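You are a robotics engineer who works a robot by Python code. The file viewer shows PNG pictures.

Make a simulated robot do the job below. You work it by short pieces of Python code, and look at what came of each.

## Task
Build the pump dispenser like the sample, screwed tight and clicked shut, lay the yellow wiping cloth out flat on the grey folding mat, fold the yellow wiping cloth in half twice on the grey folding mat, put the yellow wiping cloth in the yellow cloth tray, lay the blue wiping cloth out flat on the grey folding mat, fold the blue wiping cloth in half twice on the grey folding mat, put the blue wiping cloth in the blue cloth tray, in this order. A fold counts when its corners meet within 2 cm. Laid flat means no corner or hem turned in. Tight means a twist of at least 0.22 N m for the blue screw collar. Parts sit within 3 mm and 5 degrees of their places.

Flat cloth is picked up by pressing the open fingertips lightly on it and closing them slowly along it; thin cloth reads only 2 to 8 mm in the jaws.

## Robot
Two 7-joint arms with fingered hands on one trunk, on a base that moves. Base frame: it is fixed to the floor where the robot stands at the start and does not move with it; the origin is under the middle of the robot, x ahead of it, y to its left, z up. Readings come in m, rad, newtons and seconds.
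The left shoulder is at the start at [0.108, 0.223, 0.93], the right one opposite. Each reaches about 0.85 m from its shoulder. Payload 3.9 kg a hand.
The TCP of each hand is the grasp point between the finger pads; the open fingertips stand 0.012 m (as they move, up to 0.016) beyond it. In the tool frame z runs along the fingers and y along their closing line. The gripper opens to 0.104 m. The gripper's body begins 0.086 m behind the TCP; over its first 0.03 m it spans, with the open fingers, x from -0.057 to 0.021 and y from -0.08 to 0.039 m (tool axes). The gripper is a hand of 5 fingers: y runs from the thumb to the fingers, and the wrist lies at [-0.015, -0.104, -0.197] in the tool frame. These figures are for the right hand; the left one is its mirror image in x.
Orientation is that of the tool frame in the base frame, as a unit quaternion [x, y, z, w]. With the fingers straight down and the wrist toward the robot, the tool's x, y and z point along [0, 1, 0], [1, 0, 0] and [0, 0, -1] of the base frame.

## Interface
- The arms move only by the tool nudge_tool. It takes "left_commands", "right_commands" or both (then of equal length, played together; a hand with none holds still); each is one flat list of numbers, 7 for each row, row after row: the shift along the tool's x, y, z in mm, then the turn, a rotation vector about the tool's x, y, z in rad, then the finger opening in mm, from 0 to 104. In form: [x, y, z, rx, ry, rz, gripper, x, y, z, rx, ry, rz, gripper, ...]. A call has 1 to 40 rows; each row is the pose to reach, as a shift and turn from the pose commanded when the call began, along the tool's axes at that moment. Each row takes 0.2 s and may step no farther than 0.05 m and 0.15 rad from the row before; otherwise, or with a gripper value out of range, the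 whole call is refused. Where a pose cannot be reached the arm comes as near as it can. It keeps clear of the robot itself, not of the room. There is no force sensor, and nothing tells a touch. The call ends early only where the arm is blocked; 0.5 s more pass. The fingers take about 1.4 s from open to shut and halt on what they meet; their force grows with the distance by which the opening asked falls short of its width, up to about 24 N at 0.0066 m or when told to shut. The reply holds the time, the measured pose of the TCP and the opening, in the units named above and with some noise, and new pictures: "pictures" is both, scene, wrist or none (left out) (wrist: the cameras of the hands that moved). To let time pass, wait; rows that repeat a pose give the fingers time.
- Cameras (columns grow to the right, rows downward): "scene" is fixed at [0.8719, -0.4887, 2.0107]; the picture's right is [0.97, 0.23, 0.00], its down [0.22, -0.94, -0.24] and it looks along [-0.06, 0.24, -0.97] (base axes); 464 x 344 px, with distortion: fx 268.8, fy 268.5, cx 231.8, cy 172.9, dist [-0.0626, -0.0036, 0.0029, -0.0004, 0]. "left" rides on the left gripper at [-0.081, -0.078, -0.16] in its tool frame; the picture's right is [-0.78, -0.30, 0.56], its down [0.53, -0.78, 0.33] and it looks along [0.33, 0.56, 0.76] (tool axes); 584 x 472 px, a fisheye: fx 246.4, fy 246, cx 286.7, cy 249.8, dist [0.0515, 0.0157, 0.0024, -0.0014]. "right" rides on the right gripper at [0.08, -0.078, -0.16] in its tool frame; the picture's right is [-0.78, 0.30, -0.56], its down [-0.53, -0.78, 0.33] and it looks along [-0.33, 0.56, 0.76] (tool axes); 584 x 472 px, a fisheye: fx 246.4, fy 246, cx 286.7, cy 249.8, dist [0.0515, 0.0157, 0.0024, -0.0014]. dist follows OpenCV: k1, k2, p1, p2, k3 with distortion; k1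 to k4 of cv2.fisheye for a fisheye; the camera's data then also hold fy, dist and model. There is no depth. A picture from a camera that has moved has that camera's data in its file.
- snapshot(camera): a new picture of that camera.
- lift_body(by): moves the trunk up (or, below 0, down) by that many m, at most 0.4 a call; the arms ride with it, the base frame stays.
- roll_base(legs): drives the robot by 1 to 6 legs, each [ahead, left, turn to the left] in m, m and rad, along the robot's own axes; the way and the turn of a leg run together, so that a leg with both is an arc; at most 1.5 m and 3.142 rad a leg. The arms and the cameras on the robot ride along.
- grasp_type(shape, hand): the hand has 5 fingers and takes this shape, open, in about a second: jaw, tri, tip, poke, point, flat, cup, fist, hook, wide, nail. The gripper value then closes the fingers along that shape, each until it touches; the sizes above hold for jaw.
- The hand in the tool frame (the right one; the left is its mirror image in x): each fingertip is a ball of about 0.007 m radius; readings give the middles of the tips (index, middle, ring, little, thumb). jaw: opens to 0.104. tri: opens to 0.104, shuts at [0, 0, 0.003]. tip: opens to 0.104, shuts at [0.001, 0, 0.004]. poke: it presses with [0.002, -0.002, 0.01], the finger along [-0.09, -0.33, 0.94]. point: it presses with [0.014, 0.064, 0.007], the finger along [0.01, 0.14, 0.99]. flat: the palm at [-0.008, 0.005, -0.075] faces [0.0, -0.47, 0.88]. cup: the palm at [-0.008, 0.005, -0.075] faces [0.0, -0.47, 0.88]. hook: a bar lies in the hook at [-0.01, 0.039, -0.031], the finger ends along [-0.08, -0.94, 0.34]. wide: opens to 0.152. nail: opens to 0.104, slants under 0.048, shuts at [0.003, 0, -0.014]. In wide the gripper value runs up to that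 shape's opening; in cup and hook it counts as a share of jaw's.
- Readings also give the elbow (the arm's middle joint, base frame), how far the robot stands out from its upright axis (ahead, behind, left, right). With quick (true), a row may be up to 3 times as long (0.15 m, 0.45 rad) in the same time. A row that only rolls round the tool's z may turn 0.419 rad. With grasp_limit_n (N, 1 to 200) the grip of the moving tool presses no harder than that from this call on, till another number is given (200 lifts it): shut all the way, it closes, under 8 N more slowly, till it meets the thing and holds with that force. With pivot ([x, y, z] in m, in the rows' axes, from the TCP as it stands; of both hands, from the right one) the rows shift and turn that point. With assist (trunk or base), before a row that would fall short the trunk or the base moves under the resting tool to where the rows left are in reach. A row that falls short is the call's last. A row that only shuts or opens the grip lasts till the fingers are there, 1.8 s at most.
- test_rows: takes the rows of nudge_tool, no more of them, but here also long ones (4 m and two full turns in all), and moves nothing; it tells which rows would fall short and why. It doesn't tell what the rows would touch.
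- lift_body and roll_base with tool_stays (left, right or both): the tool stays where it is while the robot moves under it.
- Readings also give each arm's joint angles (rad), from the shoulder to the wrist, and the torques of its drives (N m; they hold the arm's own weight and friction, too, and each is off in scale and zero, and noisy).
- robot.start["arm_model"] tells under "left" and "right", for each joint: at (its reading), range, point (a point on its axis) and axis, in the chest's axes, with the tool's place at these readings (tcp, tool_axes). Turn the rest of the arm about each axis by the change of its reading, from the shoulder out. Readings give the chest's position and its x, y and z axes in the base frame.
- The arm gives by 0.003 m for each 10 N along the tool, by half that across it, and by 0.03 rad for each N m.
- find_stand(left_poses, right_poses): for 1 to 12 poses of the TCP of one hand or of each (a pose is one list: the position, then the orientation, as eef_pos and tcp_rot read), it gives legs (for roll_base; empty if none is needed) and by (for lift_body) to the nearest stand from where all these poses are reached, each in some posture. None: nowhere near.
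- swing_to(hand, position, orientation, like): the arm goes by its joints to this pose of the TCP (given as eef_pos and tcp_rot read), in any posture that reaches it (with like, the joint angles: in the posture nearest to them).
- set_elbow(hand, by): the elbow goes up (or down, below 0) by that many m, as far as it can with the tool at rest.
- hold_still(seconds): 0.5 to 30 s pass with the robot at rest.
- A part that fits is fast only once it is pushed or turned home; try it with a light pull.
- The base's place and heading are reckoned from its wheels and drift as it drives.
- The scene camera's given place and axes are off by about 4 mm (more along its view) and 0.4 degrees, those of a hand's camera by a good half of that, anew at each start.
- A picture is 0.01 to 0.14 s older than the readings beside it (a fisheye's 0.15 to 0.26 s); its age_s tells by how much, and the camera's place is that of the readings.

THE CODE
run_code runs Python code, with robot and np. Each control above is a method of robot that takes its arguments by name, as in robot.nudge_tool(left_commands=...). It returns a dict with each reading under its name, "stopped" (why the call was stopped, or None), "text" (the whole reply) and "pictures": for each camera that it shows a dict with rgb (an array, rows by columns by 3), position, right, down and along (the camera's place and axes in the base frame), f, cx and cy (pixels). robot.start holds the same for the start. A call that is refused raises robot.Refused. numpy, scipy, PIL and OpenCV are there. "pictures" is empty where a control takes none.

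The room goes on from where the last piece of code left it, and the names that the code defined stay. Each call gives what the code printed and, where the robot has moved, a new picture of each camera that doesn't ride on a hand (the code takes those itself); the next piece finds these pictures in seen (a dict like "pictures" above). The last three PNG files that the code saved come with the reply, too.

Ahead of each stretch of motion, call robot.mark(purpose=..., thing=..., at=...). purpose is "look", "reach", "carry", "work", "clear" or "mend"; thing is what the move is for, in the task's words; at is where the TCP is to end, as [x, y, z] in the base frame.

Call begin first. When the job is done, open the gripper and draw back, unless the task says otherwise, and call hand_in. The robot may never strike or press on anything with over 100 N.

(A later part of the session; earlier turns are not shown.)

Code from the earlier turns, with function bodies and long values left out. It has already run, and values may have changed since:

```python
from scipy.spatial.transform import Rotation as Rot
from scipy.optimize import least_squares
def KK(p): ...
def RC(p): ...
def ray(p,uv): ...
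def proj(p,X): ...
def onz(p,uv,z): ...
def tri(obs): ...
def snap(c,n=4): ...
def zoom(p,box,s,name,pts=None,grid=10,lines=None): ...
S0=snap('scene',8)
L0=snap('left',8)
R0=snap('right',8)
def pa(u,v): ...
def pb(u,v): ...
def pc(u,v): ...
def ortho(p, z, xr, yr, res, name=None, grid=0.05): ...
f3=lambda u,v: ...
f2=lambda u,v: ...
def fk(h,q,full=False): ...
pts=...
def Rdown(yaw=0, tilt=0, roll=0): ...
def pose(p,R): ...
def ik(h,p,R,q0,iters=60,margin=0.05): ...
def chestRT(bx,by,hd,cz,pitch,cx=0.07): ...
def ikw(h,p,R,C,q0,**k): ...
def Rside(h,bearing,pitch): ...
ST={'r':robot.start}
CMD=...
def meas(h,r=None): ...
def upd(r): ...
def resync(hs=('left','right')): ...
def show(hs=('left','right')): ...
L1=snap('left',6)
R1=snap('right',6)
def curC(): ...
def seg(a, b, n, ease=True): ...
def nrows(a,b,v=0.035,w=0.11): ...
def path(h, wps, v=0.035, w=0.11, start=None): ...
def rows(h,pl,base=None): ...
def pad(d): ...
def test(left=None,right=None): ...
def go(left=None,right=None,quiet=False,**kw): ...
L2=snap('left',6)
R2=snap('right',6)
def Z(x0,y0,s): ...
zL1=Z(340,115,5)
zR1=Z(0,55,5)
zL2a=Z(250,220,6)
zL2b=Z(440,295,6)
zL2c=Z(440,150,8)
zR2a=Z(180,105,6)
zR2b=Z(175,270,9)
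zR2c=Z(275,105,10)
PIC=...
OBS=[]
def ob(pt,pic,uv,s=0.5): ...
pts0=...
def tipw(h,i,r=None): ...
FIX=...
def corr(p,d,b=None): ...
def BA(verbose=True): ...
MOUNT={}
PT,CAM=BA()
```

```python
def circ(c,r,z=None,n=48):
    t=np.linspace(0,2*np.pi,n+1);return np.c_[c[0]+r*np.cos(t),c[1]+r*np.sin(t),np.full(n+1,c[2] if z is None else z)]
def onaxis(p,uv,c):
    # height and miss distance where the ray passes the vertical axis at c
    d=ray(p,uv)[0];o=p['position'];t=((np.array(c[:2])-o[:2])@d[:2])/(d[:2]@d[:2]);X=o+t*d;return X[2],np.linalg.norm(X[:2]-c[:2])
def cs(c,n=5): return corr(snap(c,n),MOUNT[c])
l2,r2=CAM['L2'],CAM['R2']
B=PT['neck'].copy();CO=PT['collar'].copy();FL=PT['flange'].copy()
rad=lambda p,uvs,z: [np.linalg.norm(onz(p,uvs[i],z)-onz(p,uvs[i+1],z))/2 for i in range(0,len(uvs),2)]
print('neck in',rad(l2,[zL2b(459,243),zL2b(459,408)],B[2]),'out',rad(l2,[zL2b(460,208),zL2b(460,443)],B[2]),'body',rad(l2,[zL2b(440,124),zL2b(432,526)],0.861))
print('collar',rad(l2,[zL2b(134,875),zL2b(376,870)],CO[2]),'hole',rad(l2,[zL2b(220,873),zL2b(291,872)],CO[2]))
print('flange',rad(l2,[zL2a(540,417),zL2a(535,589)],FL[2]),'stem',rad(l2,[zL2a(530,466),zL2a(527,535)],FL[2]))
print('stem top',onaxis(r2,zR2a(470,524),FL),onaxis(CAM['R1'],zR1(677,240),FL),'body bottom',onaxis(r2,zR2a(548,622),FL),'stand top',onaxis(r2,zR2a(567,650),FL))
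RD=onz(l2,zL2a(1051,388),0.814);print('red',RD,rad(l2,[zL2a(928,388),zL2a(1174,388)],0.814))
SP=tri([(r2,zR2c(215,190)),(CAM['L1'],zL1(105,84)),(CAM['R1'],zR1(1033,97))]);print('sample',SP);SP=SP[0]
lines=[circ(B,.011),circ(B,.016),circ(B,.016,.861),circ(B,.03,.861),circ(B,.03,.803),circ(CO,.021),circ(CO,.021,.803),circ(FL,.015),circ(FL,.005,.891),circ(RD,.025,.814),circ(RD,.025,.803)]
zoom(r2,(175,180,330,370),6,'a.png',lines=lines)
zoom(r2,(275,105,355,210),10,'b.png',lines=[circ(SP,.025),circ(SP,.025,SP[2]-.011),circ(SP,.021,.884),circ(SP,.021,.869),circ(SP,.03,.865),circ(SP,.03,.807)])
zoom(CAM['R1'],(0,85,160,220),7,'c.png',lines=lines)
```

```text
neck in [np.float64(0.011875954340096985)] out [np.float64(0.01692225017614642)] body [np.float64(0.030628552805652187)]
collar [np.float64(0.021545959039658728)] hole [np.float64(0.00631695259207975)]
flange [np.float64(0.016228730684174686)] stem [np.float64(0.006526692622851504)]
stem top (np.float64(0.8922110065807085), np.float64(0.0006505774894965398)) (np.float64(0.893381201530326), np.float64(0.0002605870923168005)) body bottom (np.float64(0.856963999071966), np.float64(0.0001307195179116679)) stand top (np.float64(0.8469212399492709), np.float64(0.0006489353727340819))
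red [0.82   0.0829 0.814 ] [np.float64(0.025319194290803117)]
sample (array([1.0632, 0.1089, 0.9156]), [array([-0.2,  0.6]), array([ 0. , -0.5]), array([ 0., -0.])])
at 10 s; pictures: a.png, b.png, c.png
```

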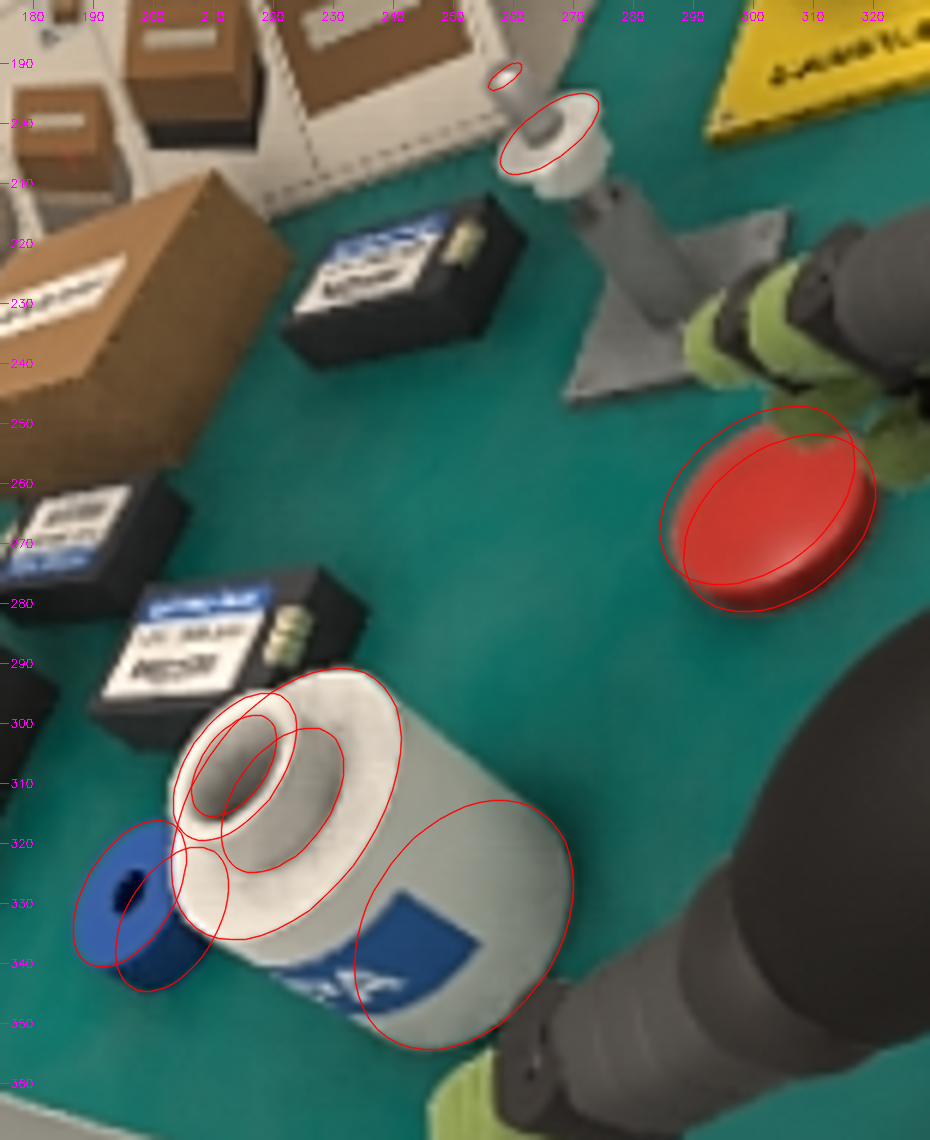

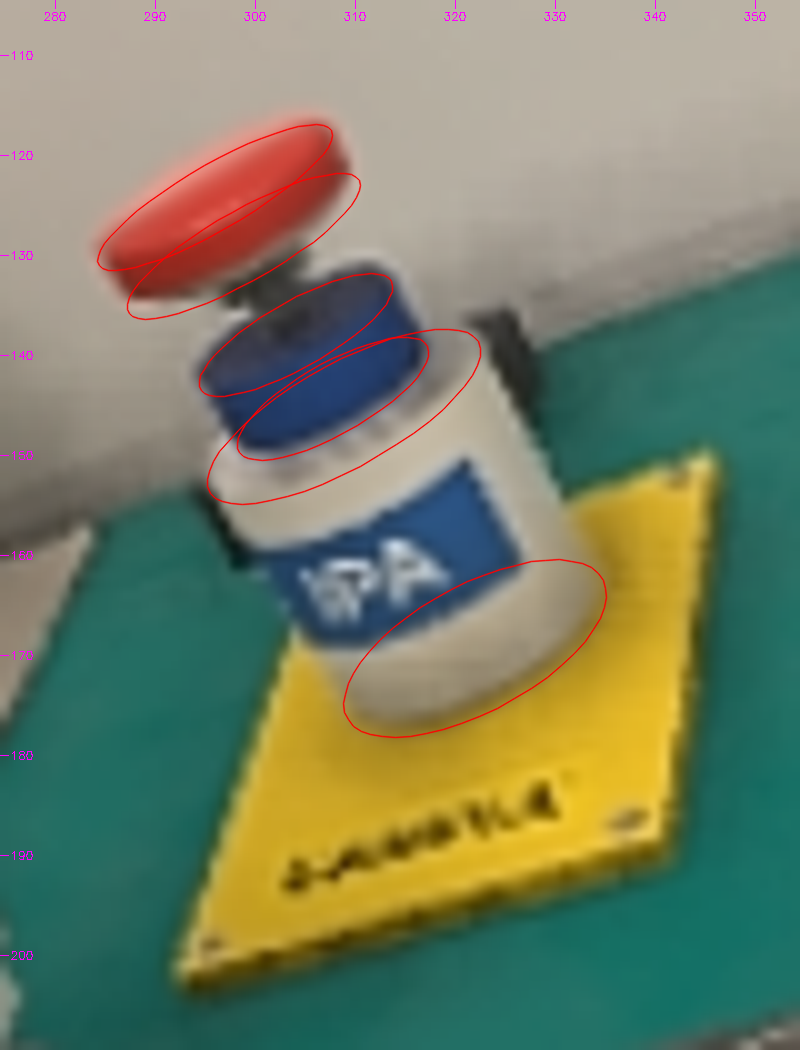

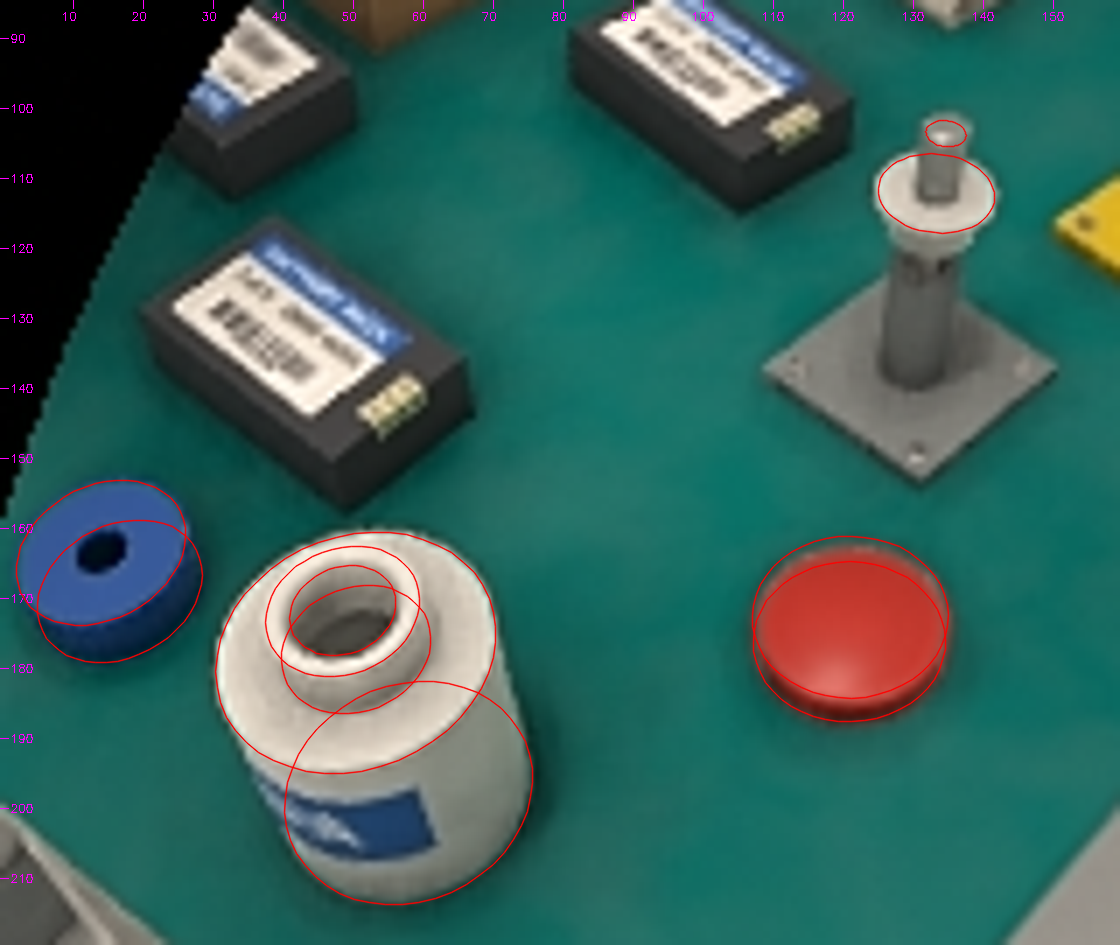

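```python
TZ=0.803
def recenter(h):
    # bring my record of the commanded pose in line with the readings while the hand is free
    p,R=meas(h);CMD[h][0]=p
recenter('left');recenter('right')
robot.mark(purpose='reach',thing='pump insert (left hand) and bottle (right hand)',at=[0.898,0.137,0.887])
pl=path('left',[([FL[0],FL[1],0.92],None,38,3),([FL[0],FL[1],0.887],None,32,4)])
pr=path('right',[([B[0],B[1]+0.005,0.847],Rside('right',90,25),92,7)])
test(pl,pr)
r=go(pl,pr)
l3=cs('left');r3=cs('right')
zoom(l3,(220,200,420,400),5,'a.png',lines=[circ(FL,.016),circ(FL,.0058,.893)],pts=[tipw('left',i) for i in (0,1,4)])
zoom(r3,(150,100,420,420),3,'b.png',lines=[circ(FL,.016),circ(B,.0165),circ(B,.03,.861)],pts=[tipw('left',i) for i in (0,1,4)]+[tipw('right',i) for i in range(5)],grid=20)
```

```text
every row is in reach
left fingertips at the last pose, as now bent (base frame): [[0.912, 0.107, 0.881], [0.925, 0.12, 0.881], [0.908, 0.159, 0.94], [0.915, 0.167, 0.947], [0.872, 0.16, 0.882]]
right fingertips at the last pose, as now bent (base frame): [[0.772, 0.142, 0.851], [0.773, 0.136, 0.835], [0.773, 0.125, 0.821], [0.771, 0.101, 0.816], [0.655, 0.139, 0.846]]
left [0.8945 0.1373 0.8858] err mm [-3.3  0.1 -1.2] rot [-0.003  0.001 -0.001] w 0.0337 q [ 1.5   0.31 -1.47  1.01  1.56 -0.92 -0.22] tau [19.37, 0.97, 6.4, 1.78, 0.17, 0.89, 0.11] elb [0.5712, 0.3791, 1.0948]
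right [0.7137 0.1363 0.8446] err mm [-2.  -1.1 -2.4] rot [-0.     0.002 -0.004] w 0.0907 q [ 0.47  0.46 -0.84  1.9  -2.74  0.58 -1.62] tau [10.2, 1.9, 5.03, 6.16, -0.17, -1.22, 0.02] elb [0.4389, -0.2936, 0.8641]
t 12.6 base [0.2484, 0.051, 0.081] chest [0.2425, 0.0495, 1.1397]
at 13 s; pictures: scene, a.png, b.png
```

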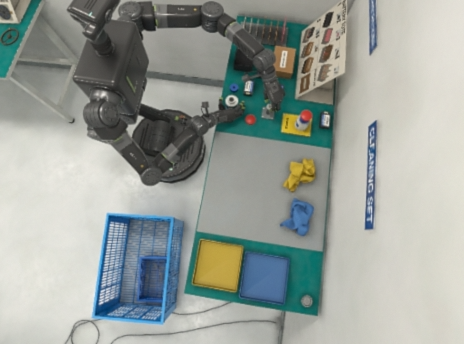

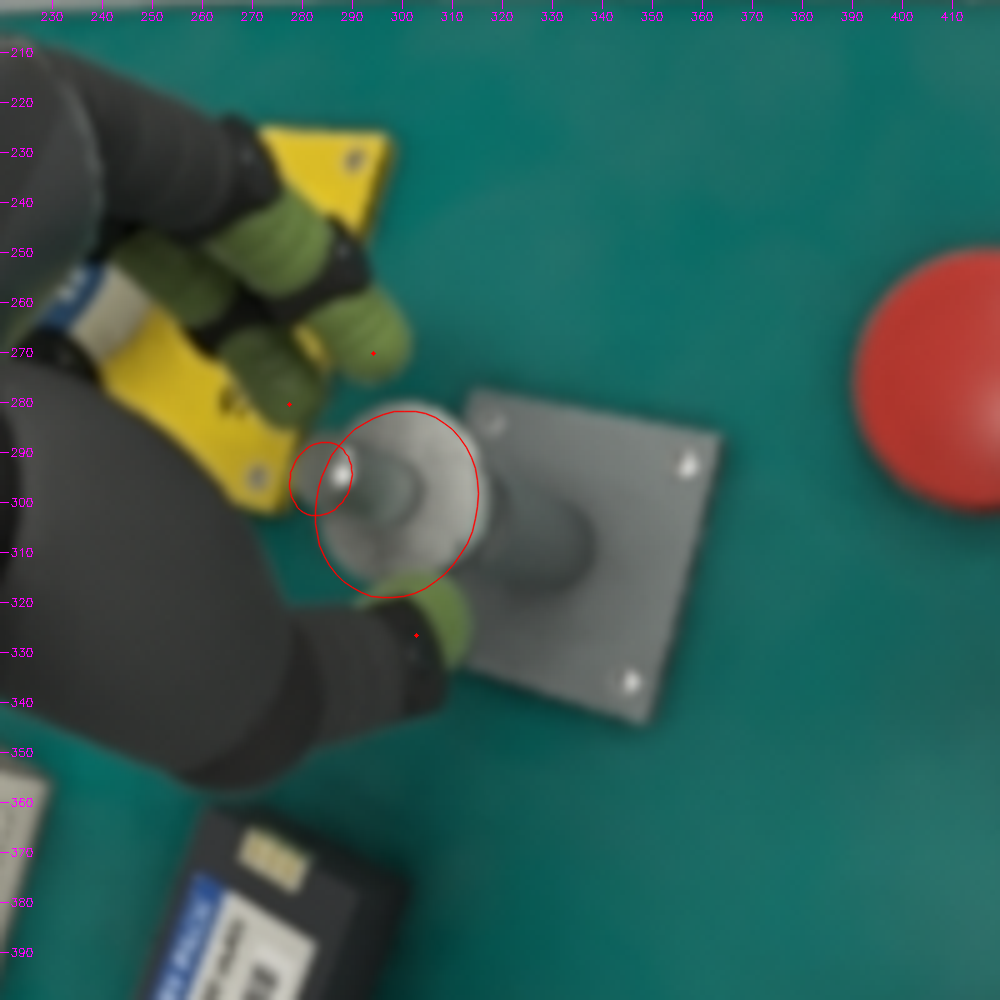

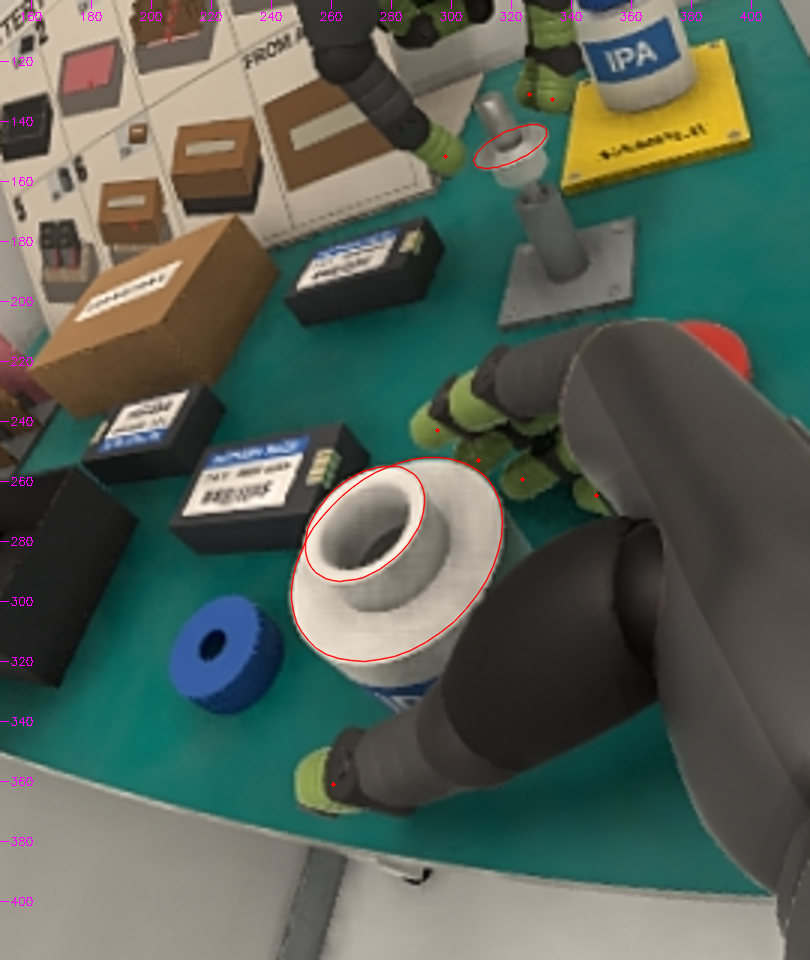

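```python
for h in ('left','right'):
    ps=[robot.snapshot(camera=h) for i in range(5)]
    print(ps[0]['text'],ps[0]['taken'])
    p,R=meas(h)
    for q in ps:
        q=q['pictures'][h];print(q['position'],R.T@(q['position']-p),Rot.from_matrix(R.T@RC(q)).as_rotvec())
for p,h,rr in ((L0,'left',robot.start),(R0,'right',robot.start)):
    pp,R=meas(h,rr);print(R.T@(p['position']-pp),Rot.from_matrix(R.T@RC(p)).as_rotvec())
l3=cs('left');r3=cs('right')
zoom(l3,(260,240,380,360),8,'a.png',lines=[circ(FL,.016),circ(FL,.0058,.893)],pts=[tipw('left',i) for i in (0,1,4)]+[PT['ssNR'],PT['ssNL']])
zoom(r3,(280,50,410,220),6,'b.png',lines=[circ(FL,.016),circ(FL,.0058,.893)],pts=[tipw('left',i) for i in (0,1,4)])
```

```text
taken 
[0.7829 0.1345 1.0464] [-0.0814 -0.0766 -0.1605] [-0.6733 -0.6703 -2.5066]
[0.7829 0.1345 1.0464] [-0.0814 -0.0766 -0.1605] [-0.6733 -0.6703 -2.5066]
[0.7829 0.1345 1.0464] [-0.0814 -0.0766 -0.1605] [-0.6733 -0.6703 -2.5066]
[0.7829 0.1345 1.0464] [-0.0814 -0.0766 -0.1605] [-0.6733 -0.6703 -2.5066]
[0.7829 0.1345 1.0464] [-0.0814 -0.0766 -0.1605] [-0.6733 -0.6703 -2.5066]
taken 
[0.6357 0.0262 0.9857] [ 0.0811 -0.0779 -0.1596] [-0.6732  0.6728  2.5078]
[0.6357 0.0262 0.9857] [ 0.0811 -0.0779 -0.1596] [-0.6732  0.6728  2.5078]
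[0.6357 0.0262 0.9857] [ 0.0811 -0.0779 -0.1596] [-0.6732  0.6728  2.5078]
[0.6357 0.0262 0.9857] [ 0.0811 -0.0779 -0.1596] [-0.6732  0.6728  2.5078]
[0.6357 0.0262 0.9857] [ 0.0811 -0.0779 -0.1596] [-0.6732  0.6728  2.5078]
[-0.0824 -0.0776 -0.1601] [-0.6769 -0.6714 -2.5064]
[ 0.08   -0.0777 -0.1588] [-0.6732  0.6749  2.5058]
at 13 s; pictures: a.png, b.png
```

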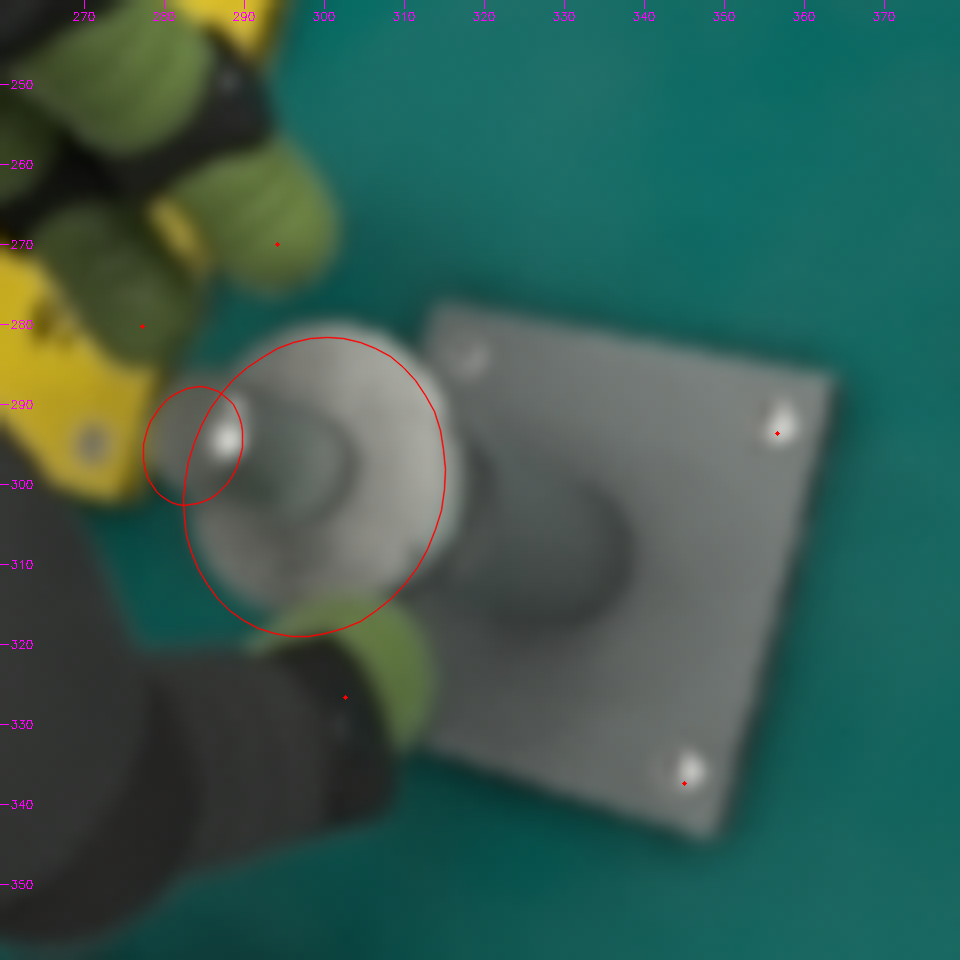

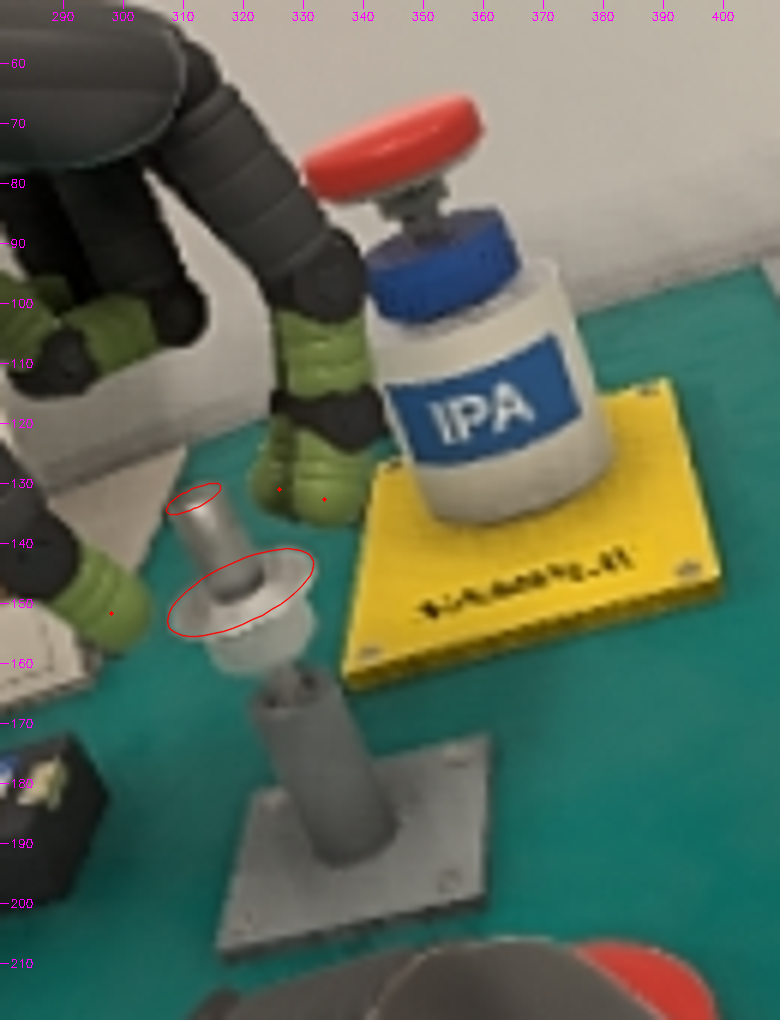

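```python
MT={'left':(np.array([-0.0810,-0.0778,-0.1598]),Rot.from_rotvec([-0.675,-0.6725,-2.5065]).as_matrix()),'right':(np.array([0.0805,-0.0778,-0.1595]),Rot.from_rotvec([-0.674,0.673,2.5068]).as_matrix())}
def toolcam(p,h):
    q=dict(p);q['position']=MT[h][0].copy();q['right'],q['down'],q['along']=MT[h][1].T;return corr(q,MOUNT[h])
def tcp_from_cam(p,h):
    t=toolcam(p,h);R=RC(p)@RC(t).T;return p['position']-R@t['position'],R
z=Z(260,240,8);tl=toolcam(l3,'left')
print(proj(tl,np.array(ST['r']['left_fingertips'])[[0,1,4]]),z(268,222),z(135,300),z(352,680))
print(tcp_from_cam(l3,'left')[0],meas('left')[0])
zz=Z(280,50,6)
print(tri([(l3,z(323,466)),(r3,zz(241,593))]))
print('flange in tool',onz(tl,z(323,466),0.8858-0.871))
```

```text
[[294.1695 268.7516]
 [277.2571 279.0468]
 [302.5792 325.266 ]] [293.   267.25] [276.375 277.   ] [303.5 324.5]
[0.8947 0.1363 0.8863] [0.8945 0.1373 0.8858]
(array([0.896 , 0.1355, 0.8717]), [array([0.2, 0.9]), array([ 0.4, -0.4])])
flange in tool [0.0005 0.0024 0.0148]
at 13 s; pictures: none, as the robot has not moved
```

```python
CMD['left'][0]=np.array([0.8946,0.1368,0.886]);CMD['right'][0]=(meas('right')[0]+tcp_from_cam(r3,'right')[0])/2
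robot.mark(purpose='reach',thing='pump insert (left hand) and bottle (right hand)',at=[0.895,0.136,0.886])
pl=path('left',[([0.8952,0.1362,0.886],None,22,1),(None,None,0,1)])
pr=path('right',[([B[0],CMD['right'][0][1],0.8455],None,76,1),(None,None,0,1)])
r=go(pl,pr,grasp_limit_n=10);print(r['left_fingertips'],r['right_fingertips'])
l4=cs('left');r4=cs('right')
zoom(l4,(260,240,380,360),8,'a.png',lines=[circ(FL,.016),circ(FL,.0058,.893)],pts=[tipw('left',i) for i in (0,1,4)]+[PT['ssNR'],PT['ssNL']])
zoom(r4,(200,100,400,400),4,'b.png',lines=[circ(FL,.016),circ(B,.0165),circ(B,.03,.861)],pts=[tipw('left',i) for i in (0,1,4)]+[tipw('right',i) for i in range(5)],grid=20)
```

```text
left [0.8956 0.1361 0.8851] err mm [ 0.4 -0.1 -0.9] rot [-0.001  0.002 -0.001] w 0.002 q [ 1.5   0.3  -1.46  1.    1.56 -0.92 -0.22] tau [18.95, -0.03, 6.49, 1.32, 0.22, 0.75, 0.04] elb [0.5743, 0.3785, 1.0939]
right [0.717  0.137  0.8467] err mm [1.3 0.6 1.2] rot [-0.     0.002 -0.004] w 0.0513 q [ 0.48  0.46 -0.84  1.9  -2.74  0.58 -1.62] tau [10.63, 1.9, 5.15, 5.71, -0.15, -0.94, -0.02] elb [0.4376, -0.292, 0.8656]
t 15.7 base [0.2484, 0.051, 0.081] chest [0.2425, 0.0495, 1.1397]
[[-0.0095, 0.002, 0.0041], [0.0092, 0.0073, 0.0038], [0.0254, -0.0053, -0.0651], [0.0382, -0.0061, -0.0716], [0.0001, -0.0124, 0.0034]] [[0.0061, 0.032, 0.0036], [-0.0113, 0.0337, 0.0047], [-0.0267, 0.0333, 0.0], [-0.0416, 0.0288, -0.012], [0.0009, -0.0347, 0.0033]]
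at 16 s; pictures: scene, a.png, b.png
```

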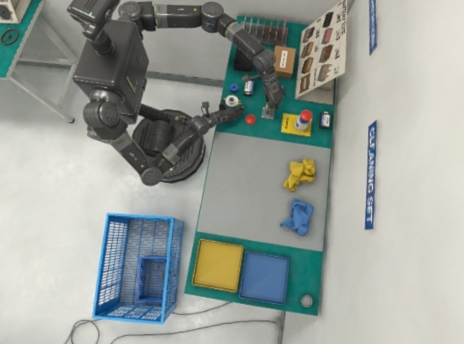

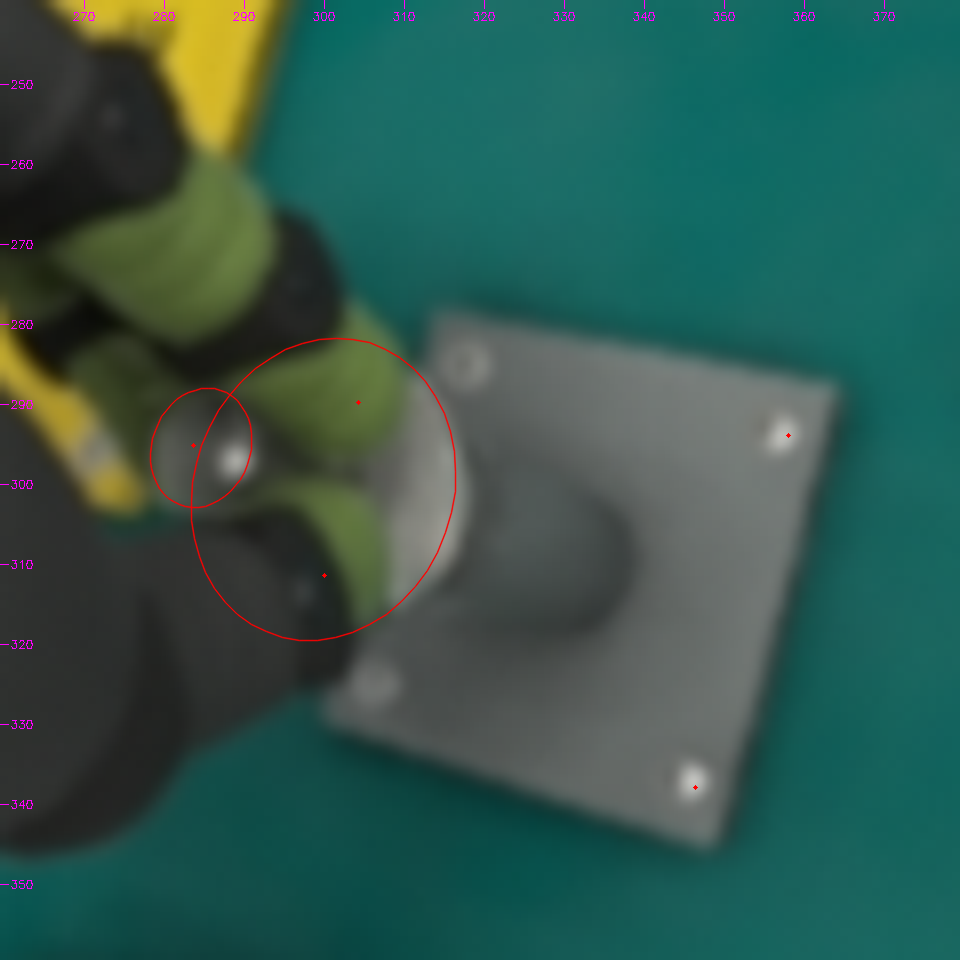

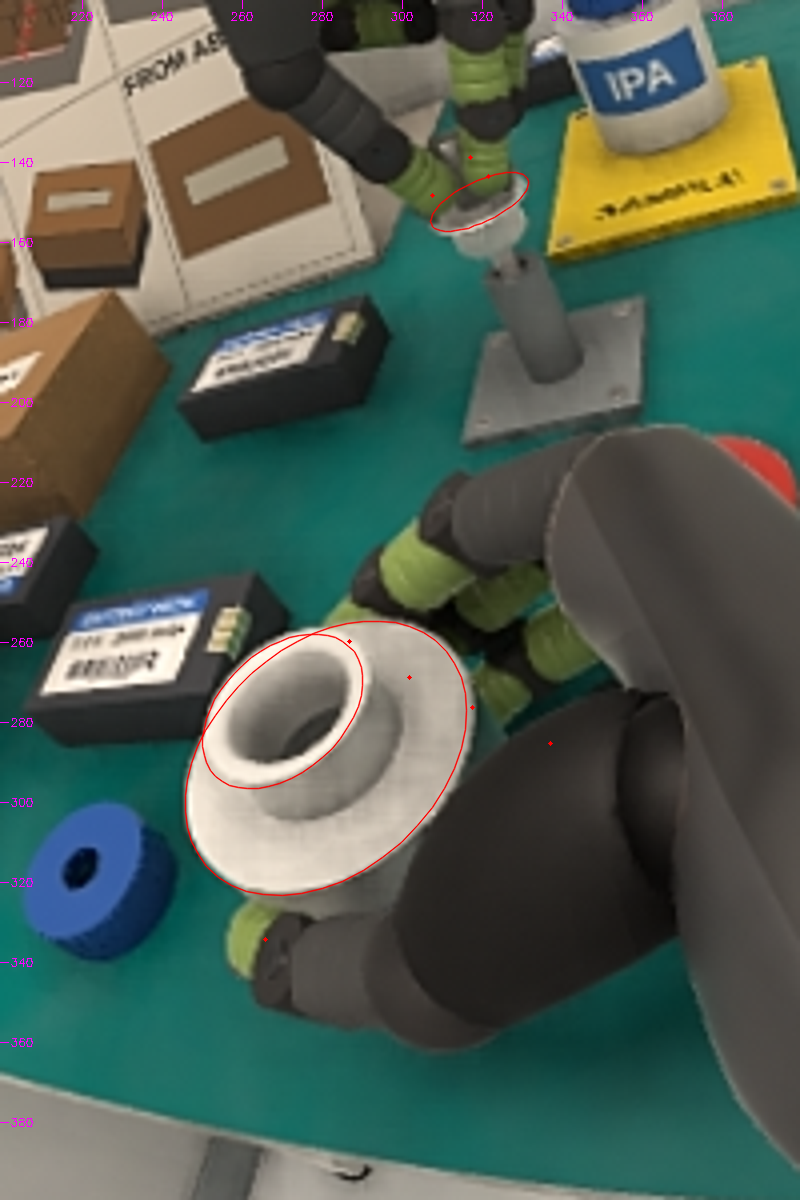

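```python
robot.mark(purpose='carry',thing='pump insert',at=[float(B[0]),float(B[1]),0.889])
p0=CMD['left'][0].copy()
pl=path('left',[(p0+[0,0,0.02],None,0,3),(p0+[0,0,0.06],None,0,3),(p0+[-0.03,0,0.088],Rdown(-48),0,2),([B[0]+0.001,B[1],0.972],Rdown(-60),0,7)])
test(pl)
r=go(pl);print(r['left_fingertips'])
l5=cs('left');r5=cs('right')
zoom(l5,(240,230,420,380),6,'a.png',lines=[circ(B,.0165),circ(B,.03,.861)])
zoom(r5,(130,130,350,350),5,'b.png',lines=[circ(B,.0165),circ(B,.03,.861)],pts=[tipw('left',i) for i in (0,1,4)])
```

```text
every row is in reach
left fingertips at the last pose, as now bent (base frame): [[0.711, 0.126, 0.967], [0.729, 0.13, 0.967], [0.737, 0.149, 1.036], [0.747, 0.156, 1.042], [0.712, 0.142, 0.968]]
left [0.7173 0.1327 0.971 ] err mm [ 0.6  0.3 -1. ] rot [-0.003  0.003  0.002] w 0.0005 q [ 1.63  0.68 -1.45  1.83  1.57 -1.04  0.04] tau [14.98, -0.02, 7.58, 0.19, 0.08, 0.79, 0.07] elb [0.5171, 0.4864, 1.1359]
t 19.3 base [0.2484, 0.051, 0.081] chest [0.243, 0.0505, 1.1373]
[[-0.0071, -0.0007, 0.0024], [0.0086, 0.0069, 0.0044], [0.0248, -0.0051, -0.0657], [0.0369, -0.0046, -0.0713], [-0.0003, -0.0125, 0.0027]]
at 19 s; pictures: scene, a.png, b.png
```

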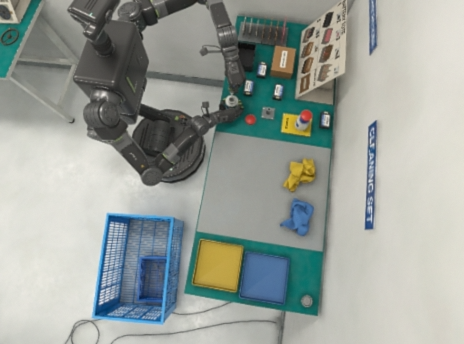

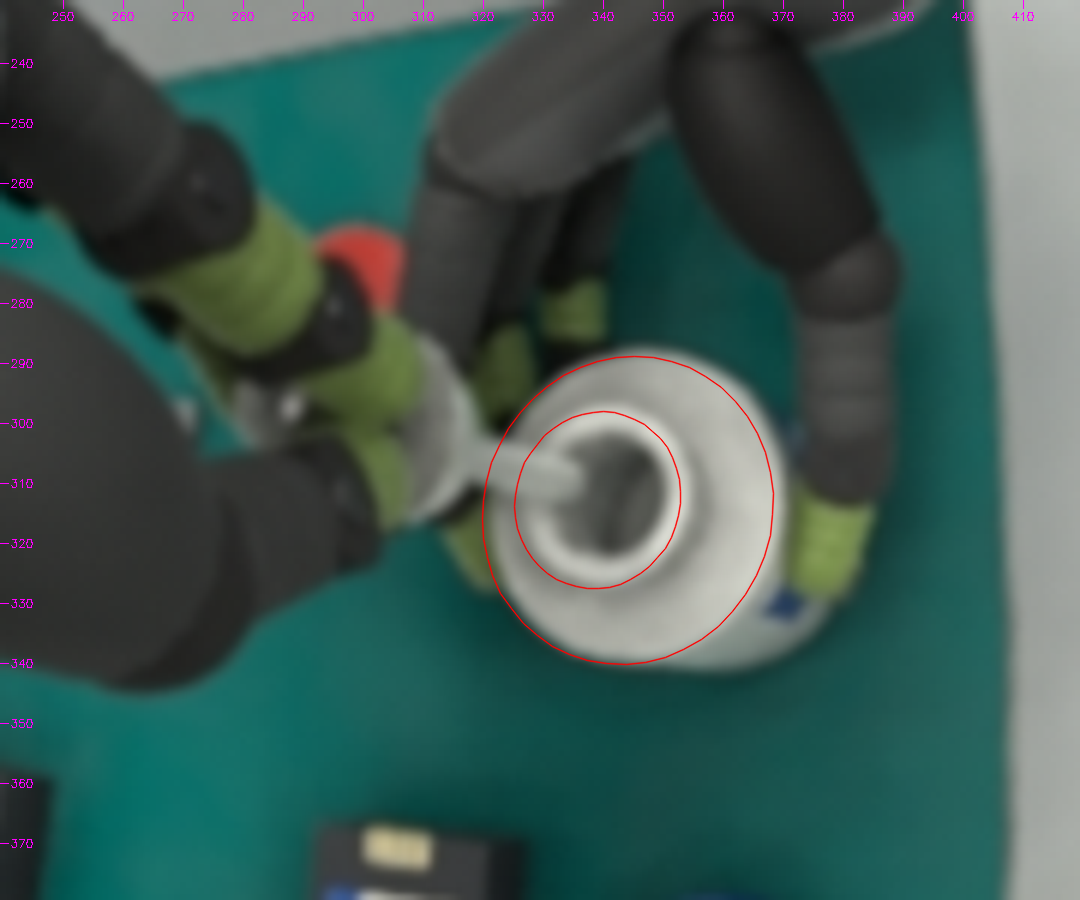

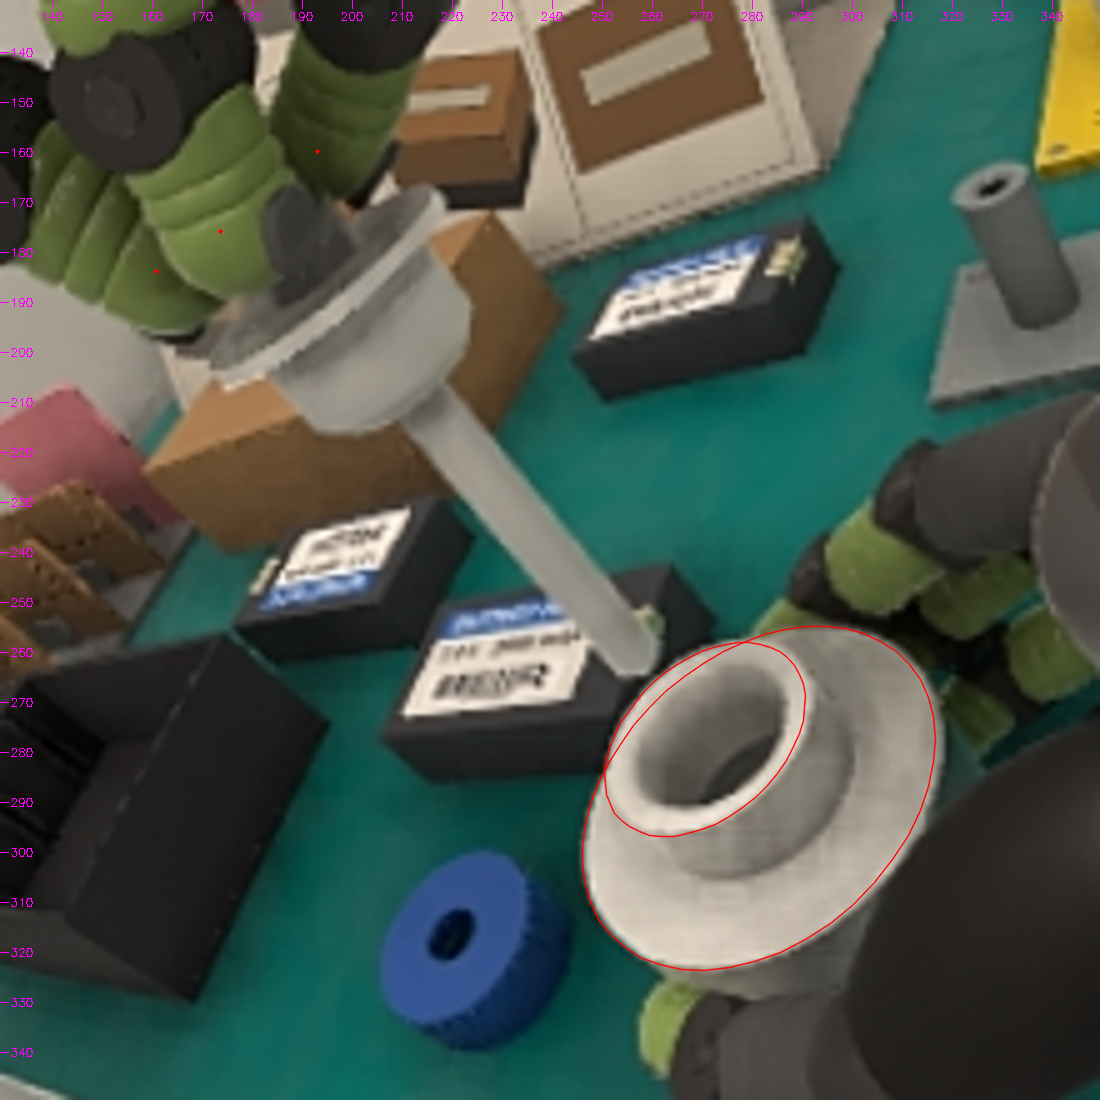

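```python
za=Z(240,230,6);zb=Z(130,130,5)
tip,e=tri([(l5,za(560,477)),(r5,zb(637,660))]);print('tip',tip,e)
nk,e=tri([(l5,za(609,495)),(r5,zb(711,734))]);print('neck',nk,e)
fl,e=tri([(l5,za(383,429)),(r5,zb(326,281))]);print('flange',fl,e)
print('tilt',np.degrees((fl-tip)[:2]/(fl-tip)[2]))
def circ3(c,r,ax,n=48):
    ax=np.array(ax,float);ax/=np.linalg.norm(ax);u=np.cross(ax,[0,1,0]);u/=np.linalg.norm(u);v=np.cross(ax,u);t=np.linspace(0,2*np.pi,n+1)[:,None]
    return c+r*(np.cos(t)*u+np.sin(t)*v)
ax=(fl-tip)/np.linalg.norm(fl-tip)
lines=[circ3(fl,.016,ax),circ3(fl-.002*ax,.016,ax),circ3(fl-.014*ax,.011,ax),circ3(tip,.0035,ax),circ(nk,.0165),circ(nk,.0118),circ(nk,.03,nk[2]-.0135),circ(nk,.03,TZ)]
zoom(l5,(270,270,390,350),9,'a.png',lines=lines)
zoom(r5,(155,150,330,335),6,'b.png',lines=lines)
```

```text
tip [0.7151 0.1308 0.893 ] [array([-0., -0.]), array([-0.,  0.])]
neck [0.7147 0.1311 0.8739] [array([-1.1, -0.4]), array([-0.5,  1.8])]
flange [0.7166 0.1319 0.9554] [array([-1.8, -1.1]), array([-1. ,  3.2])]
tilt [1.3459 1.0575]
at 19 s; pictures: a.png, b.png
```

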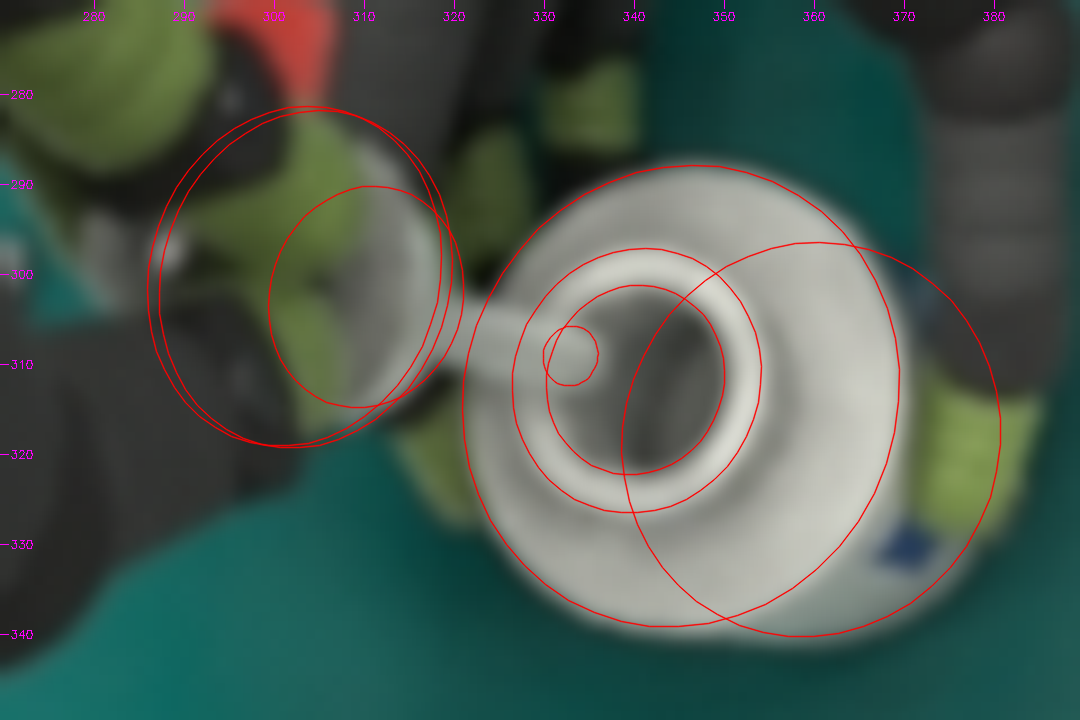

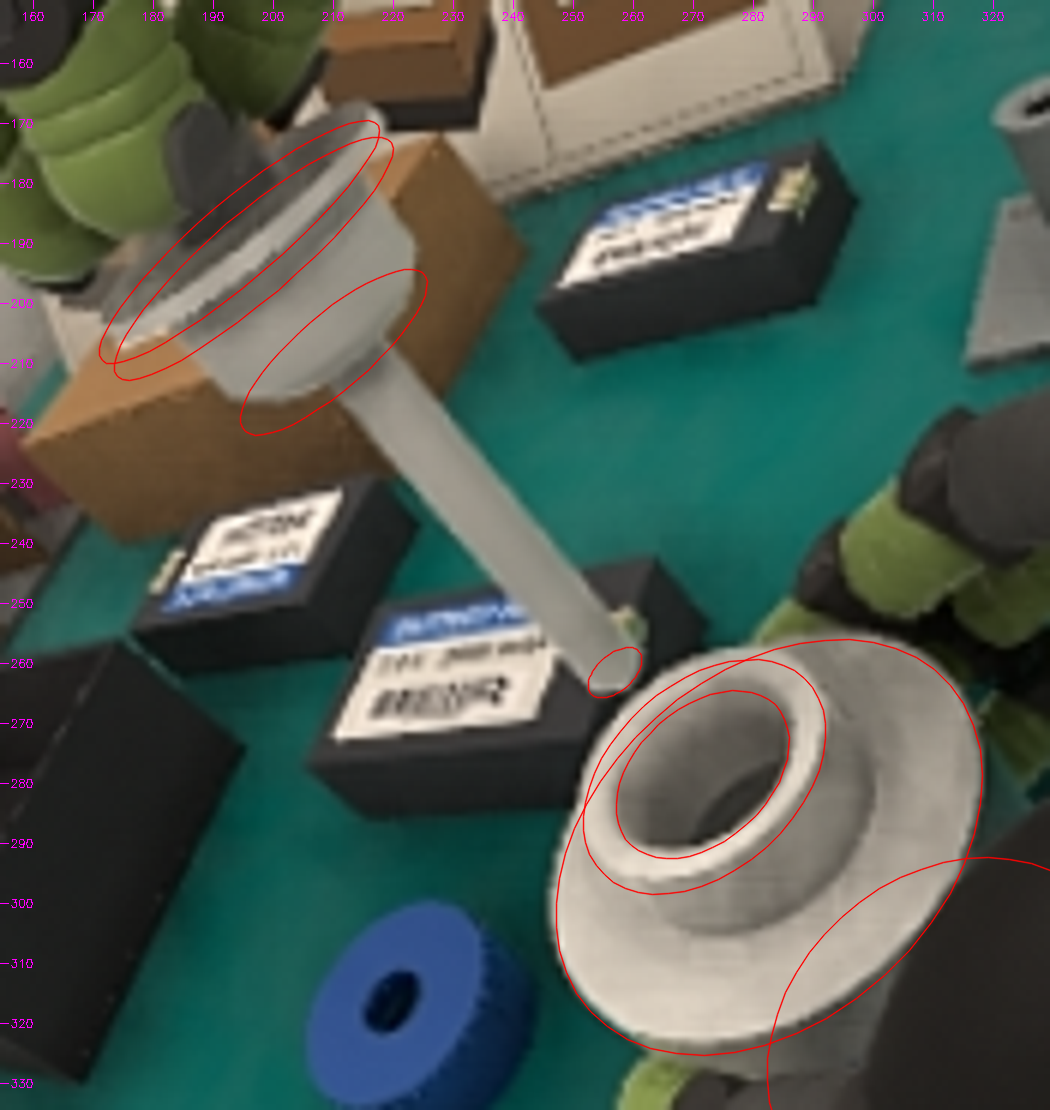

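```python
p0=CMD['left'][0].copy()
r=go(path('left',[(p0+[-0.0014,-0.0006,-0.064],None,0,6)]));print(r['left_fingertips'])
l6=cs('left');r6=cs('right')
zoom(l6,(260,255,360,345),10,'a.png')
zoom(r6,(215,225,330,335),9,'b.png')
```

```text
left [0.7158 0.1315 0.9075] err mm [ 0.5 -0.3 -0.5] rot [-0.002 -0.001  0.002] w 0.0019 q [ 1.52  0.68 -1.52  1.84  1.45 -0.92  0.04] tau [14.84, 1.04, 7.44, 1.07, -0.03, 0.84, 0.14] elb [0.5138, 0.4851, 1.1081]
t 21.0 base [0.2484, 0.051, 0.081] chest [0.242, 0.0497, 1.1377]
[[-0.0092, 0.0019, 0.0041], [0.0089, 0.0079, 0.0044], [0.0248, -0.0051, -0.0657], [0.0369, -0.0046, -0.0713], [-0.0019, -0.0113, 0.0026]]
at 21 s; pictures: scene, a.png, b.png
```

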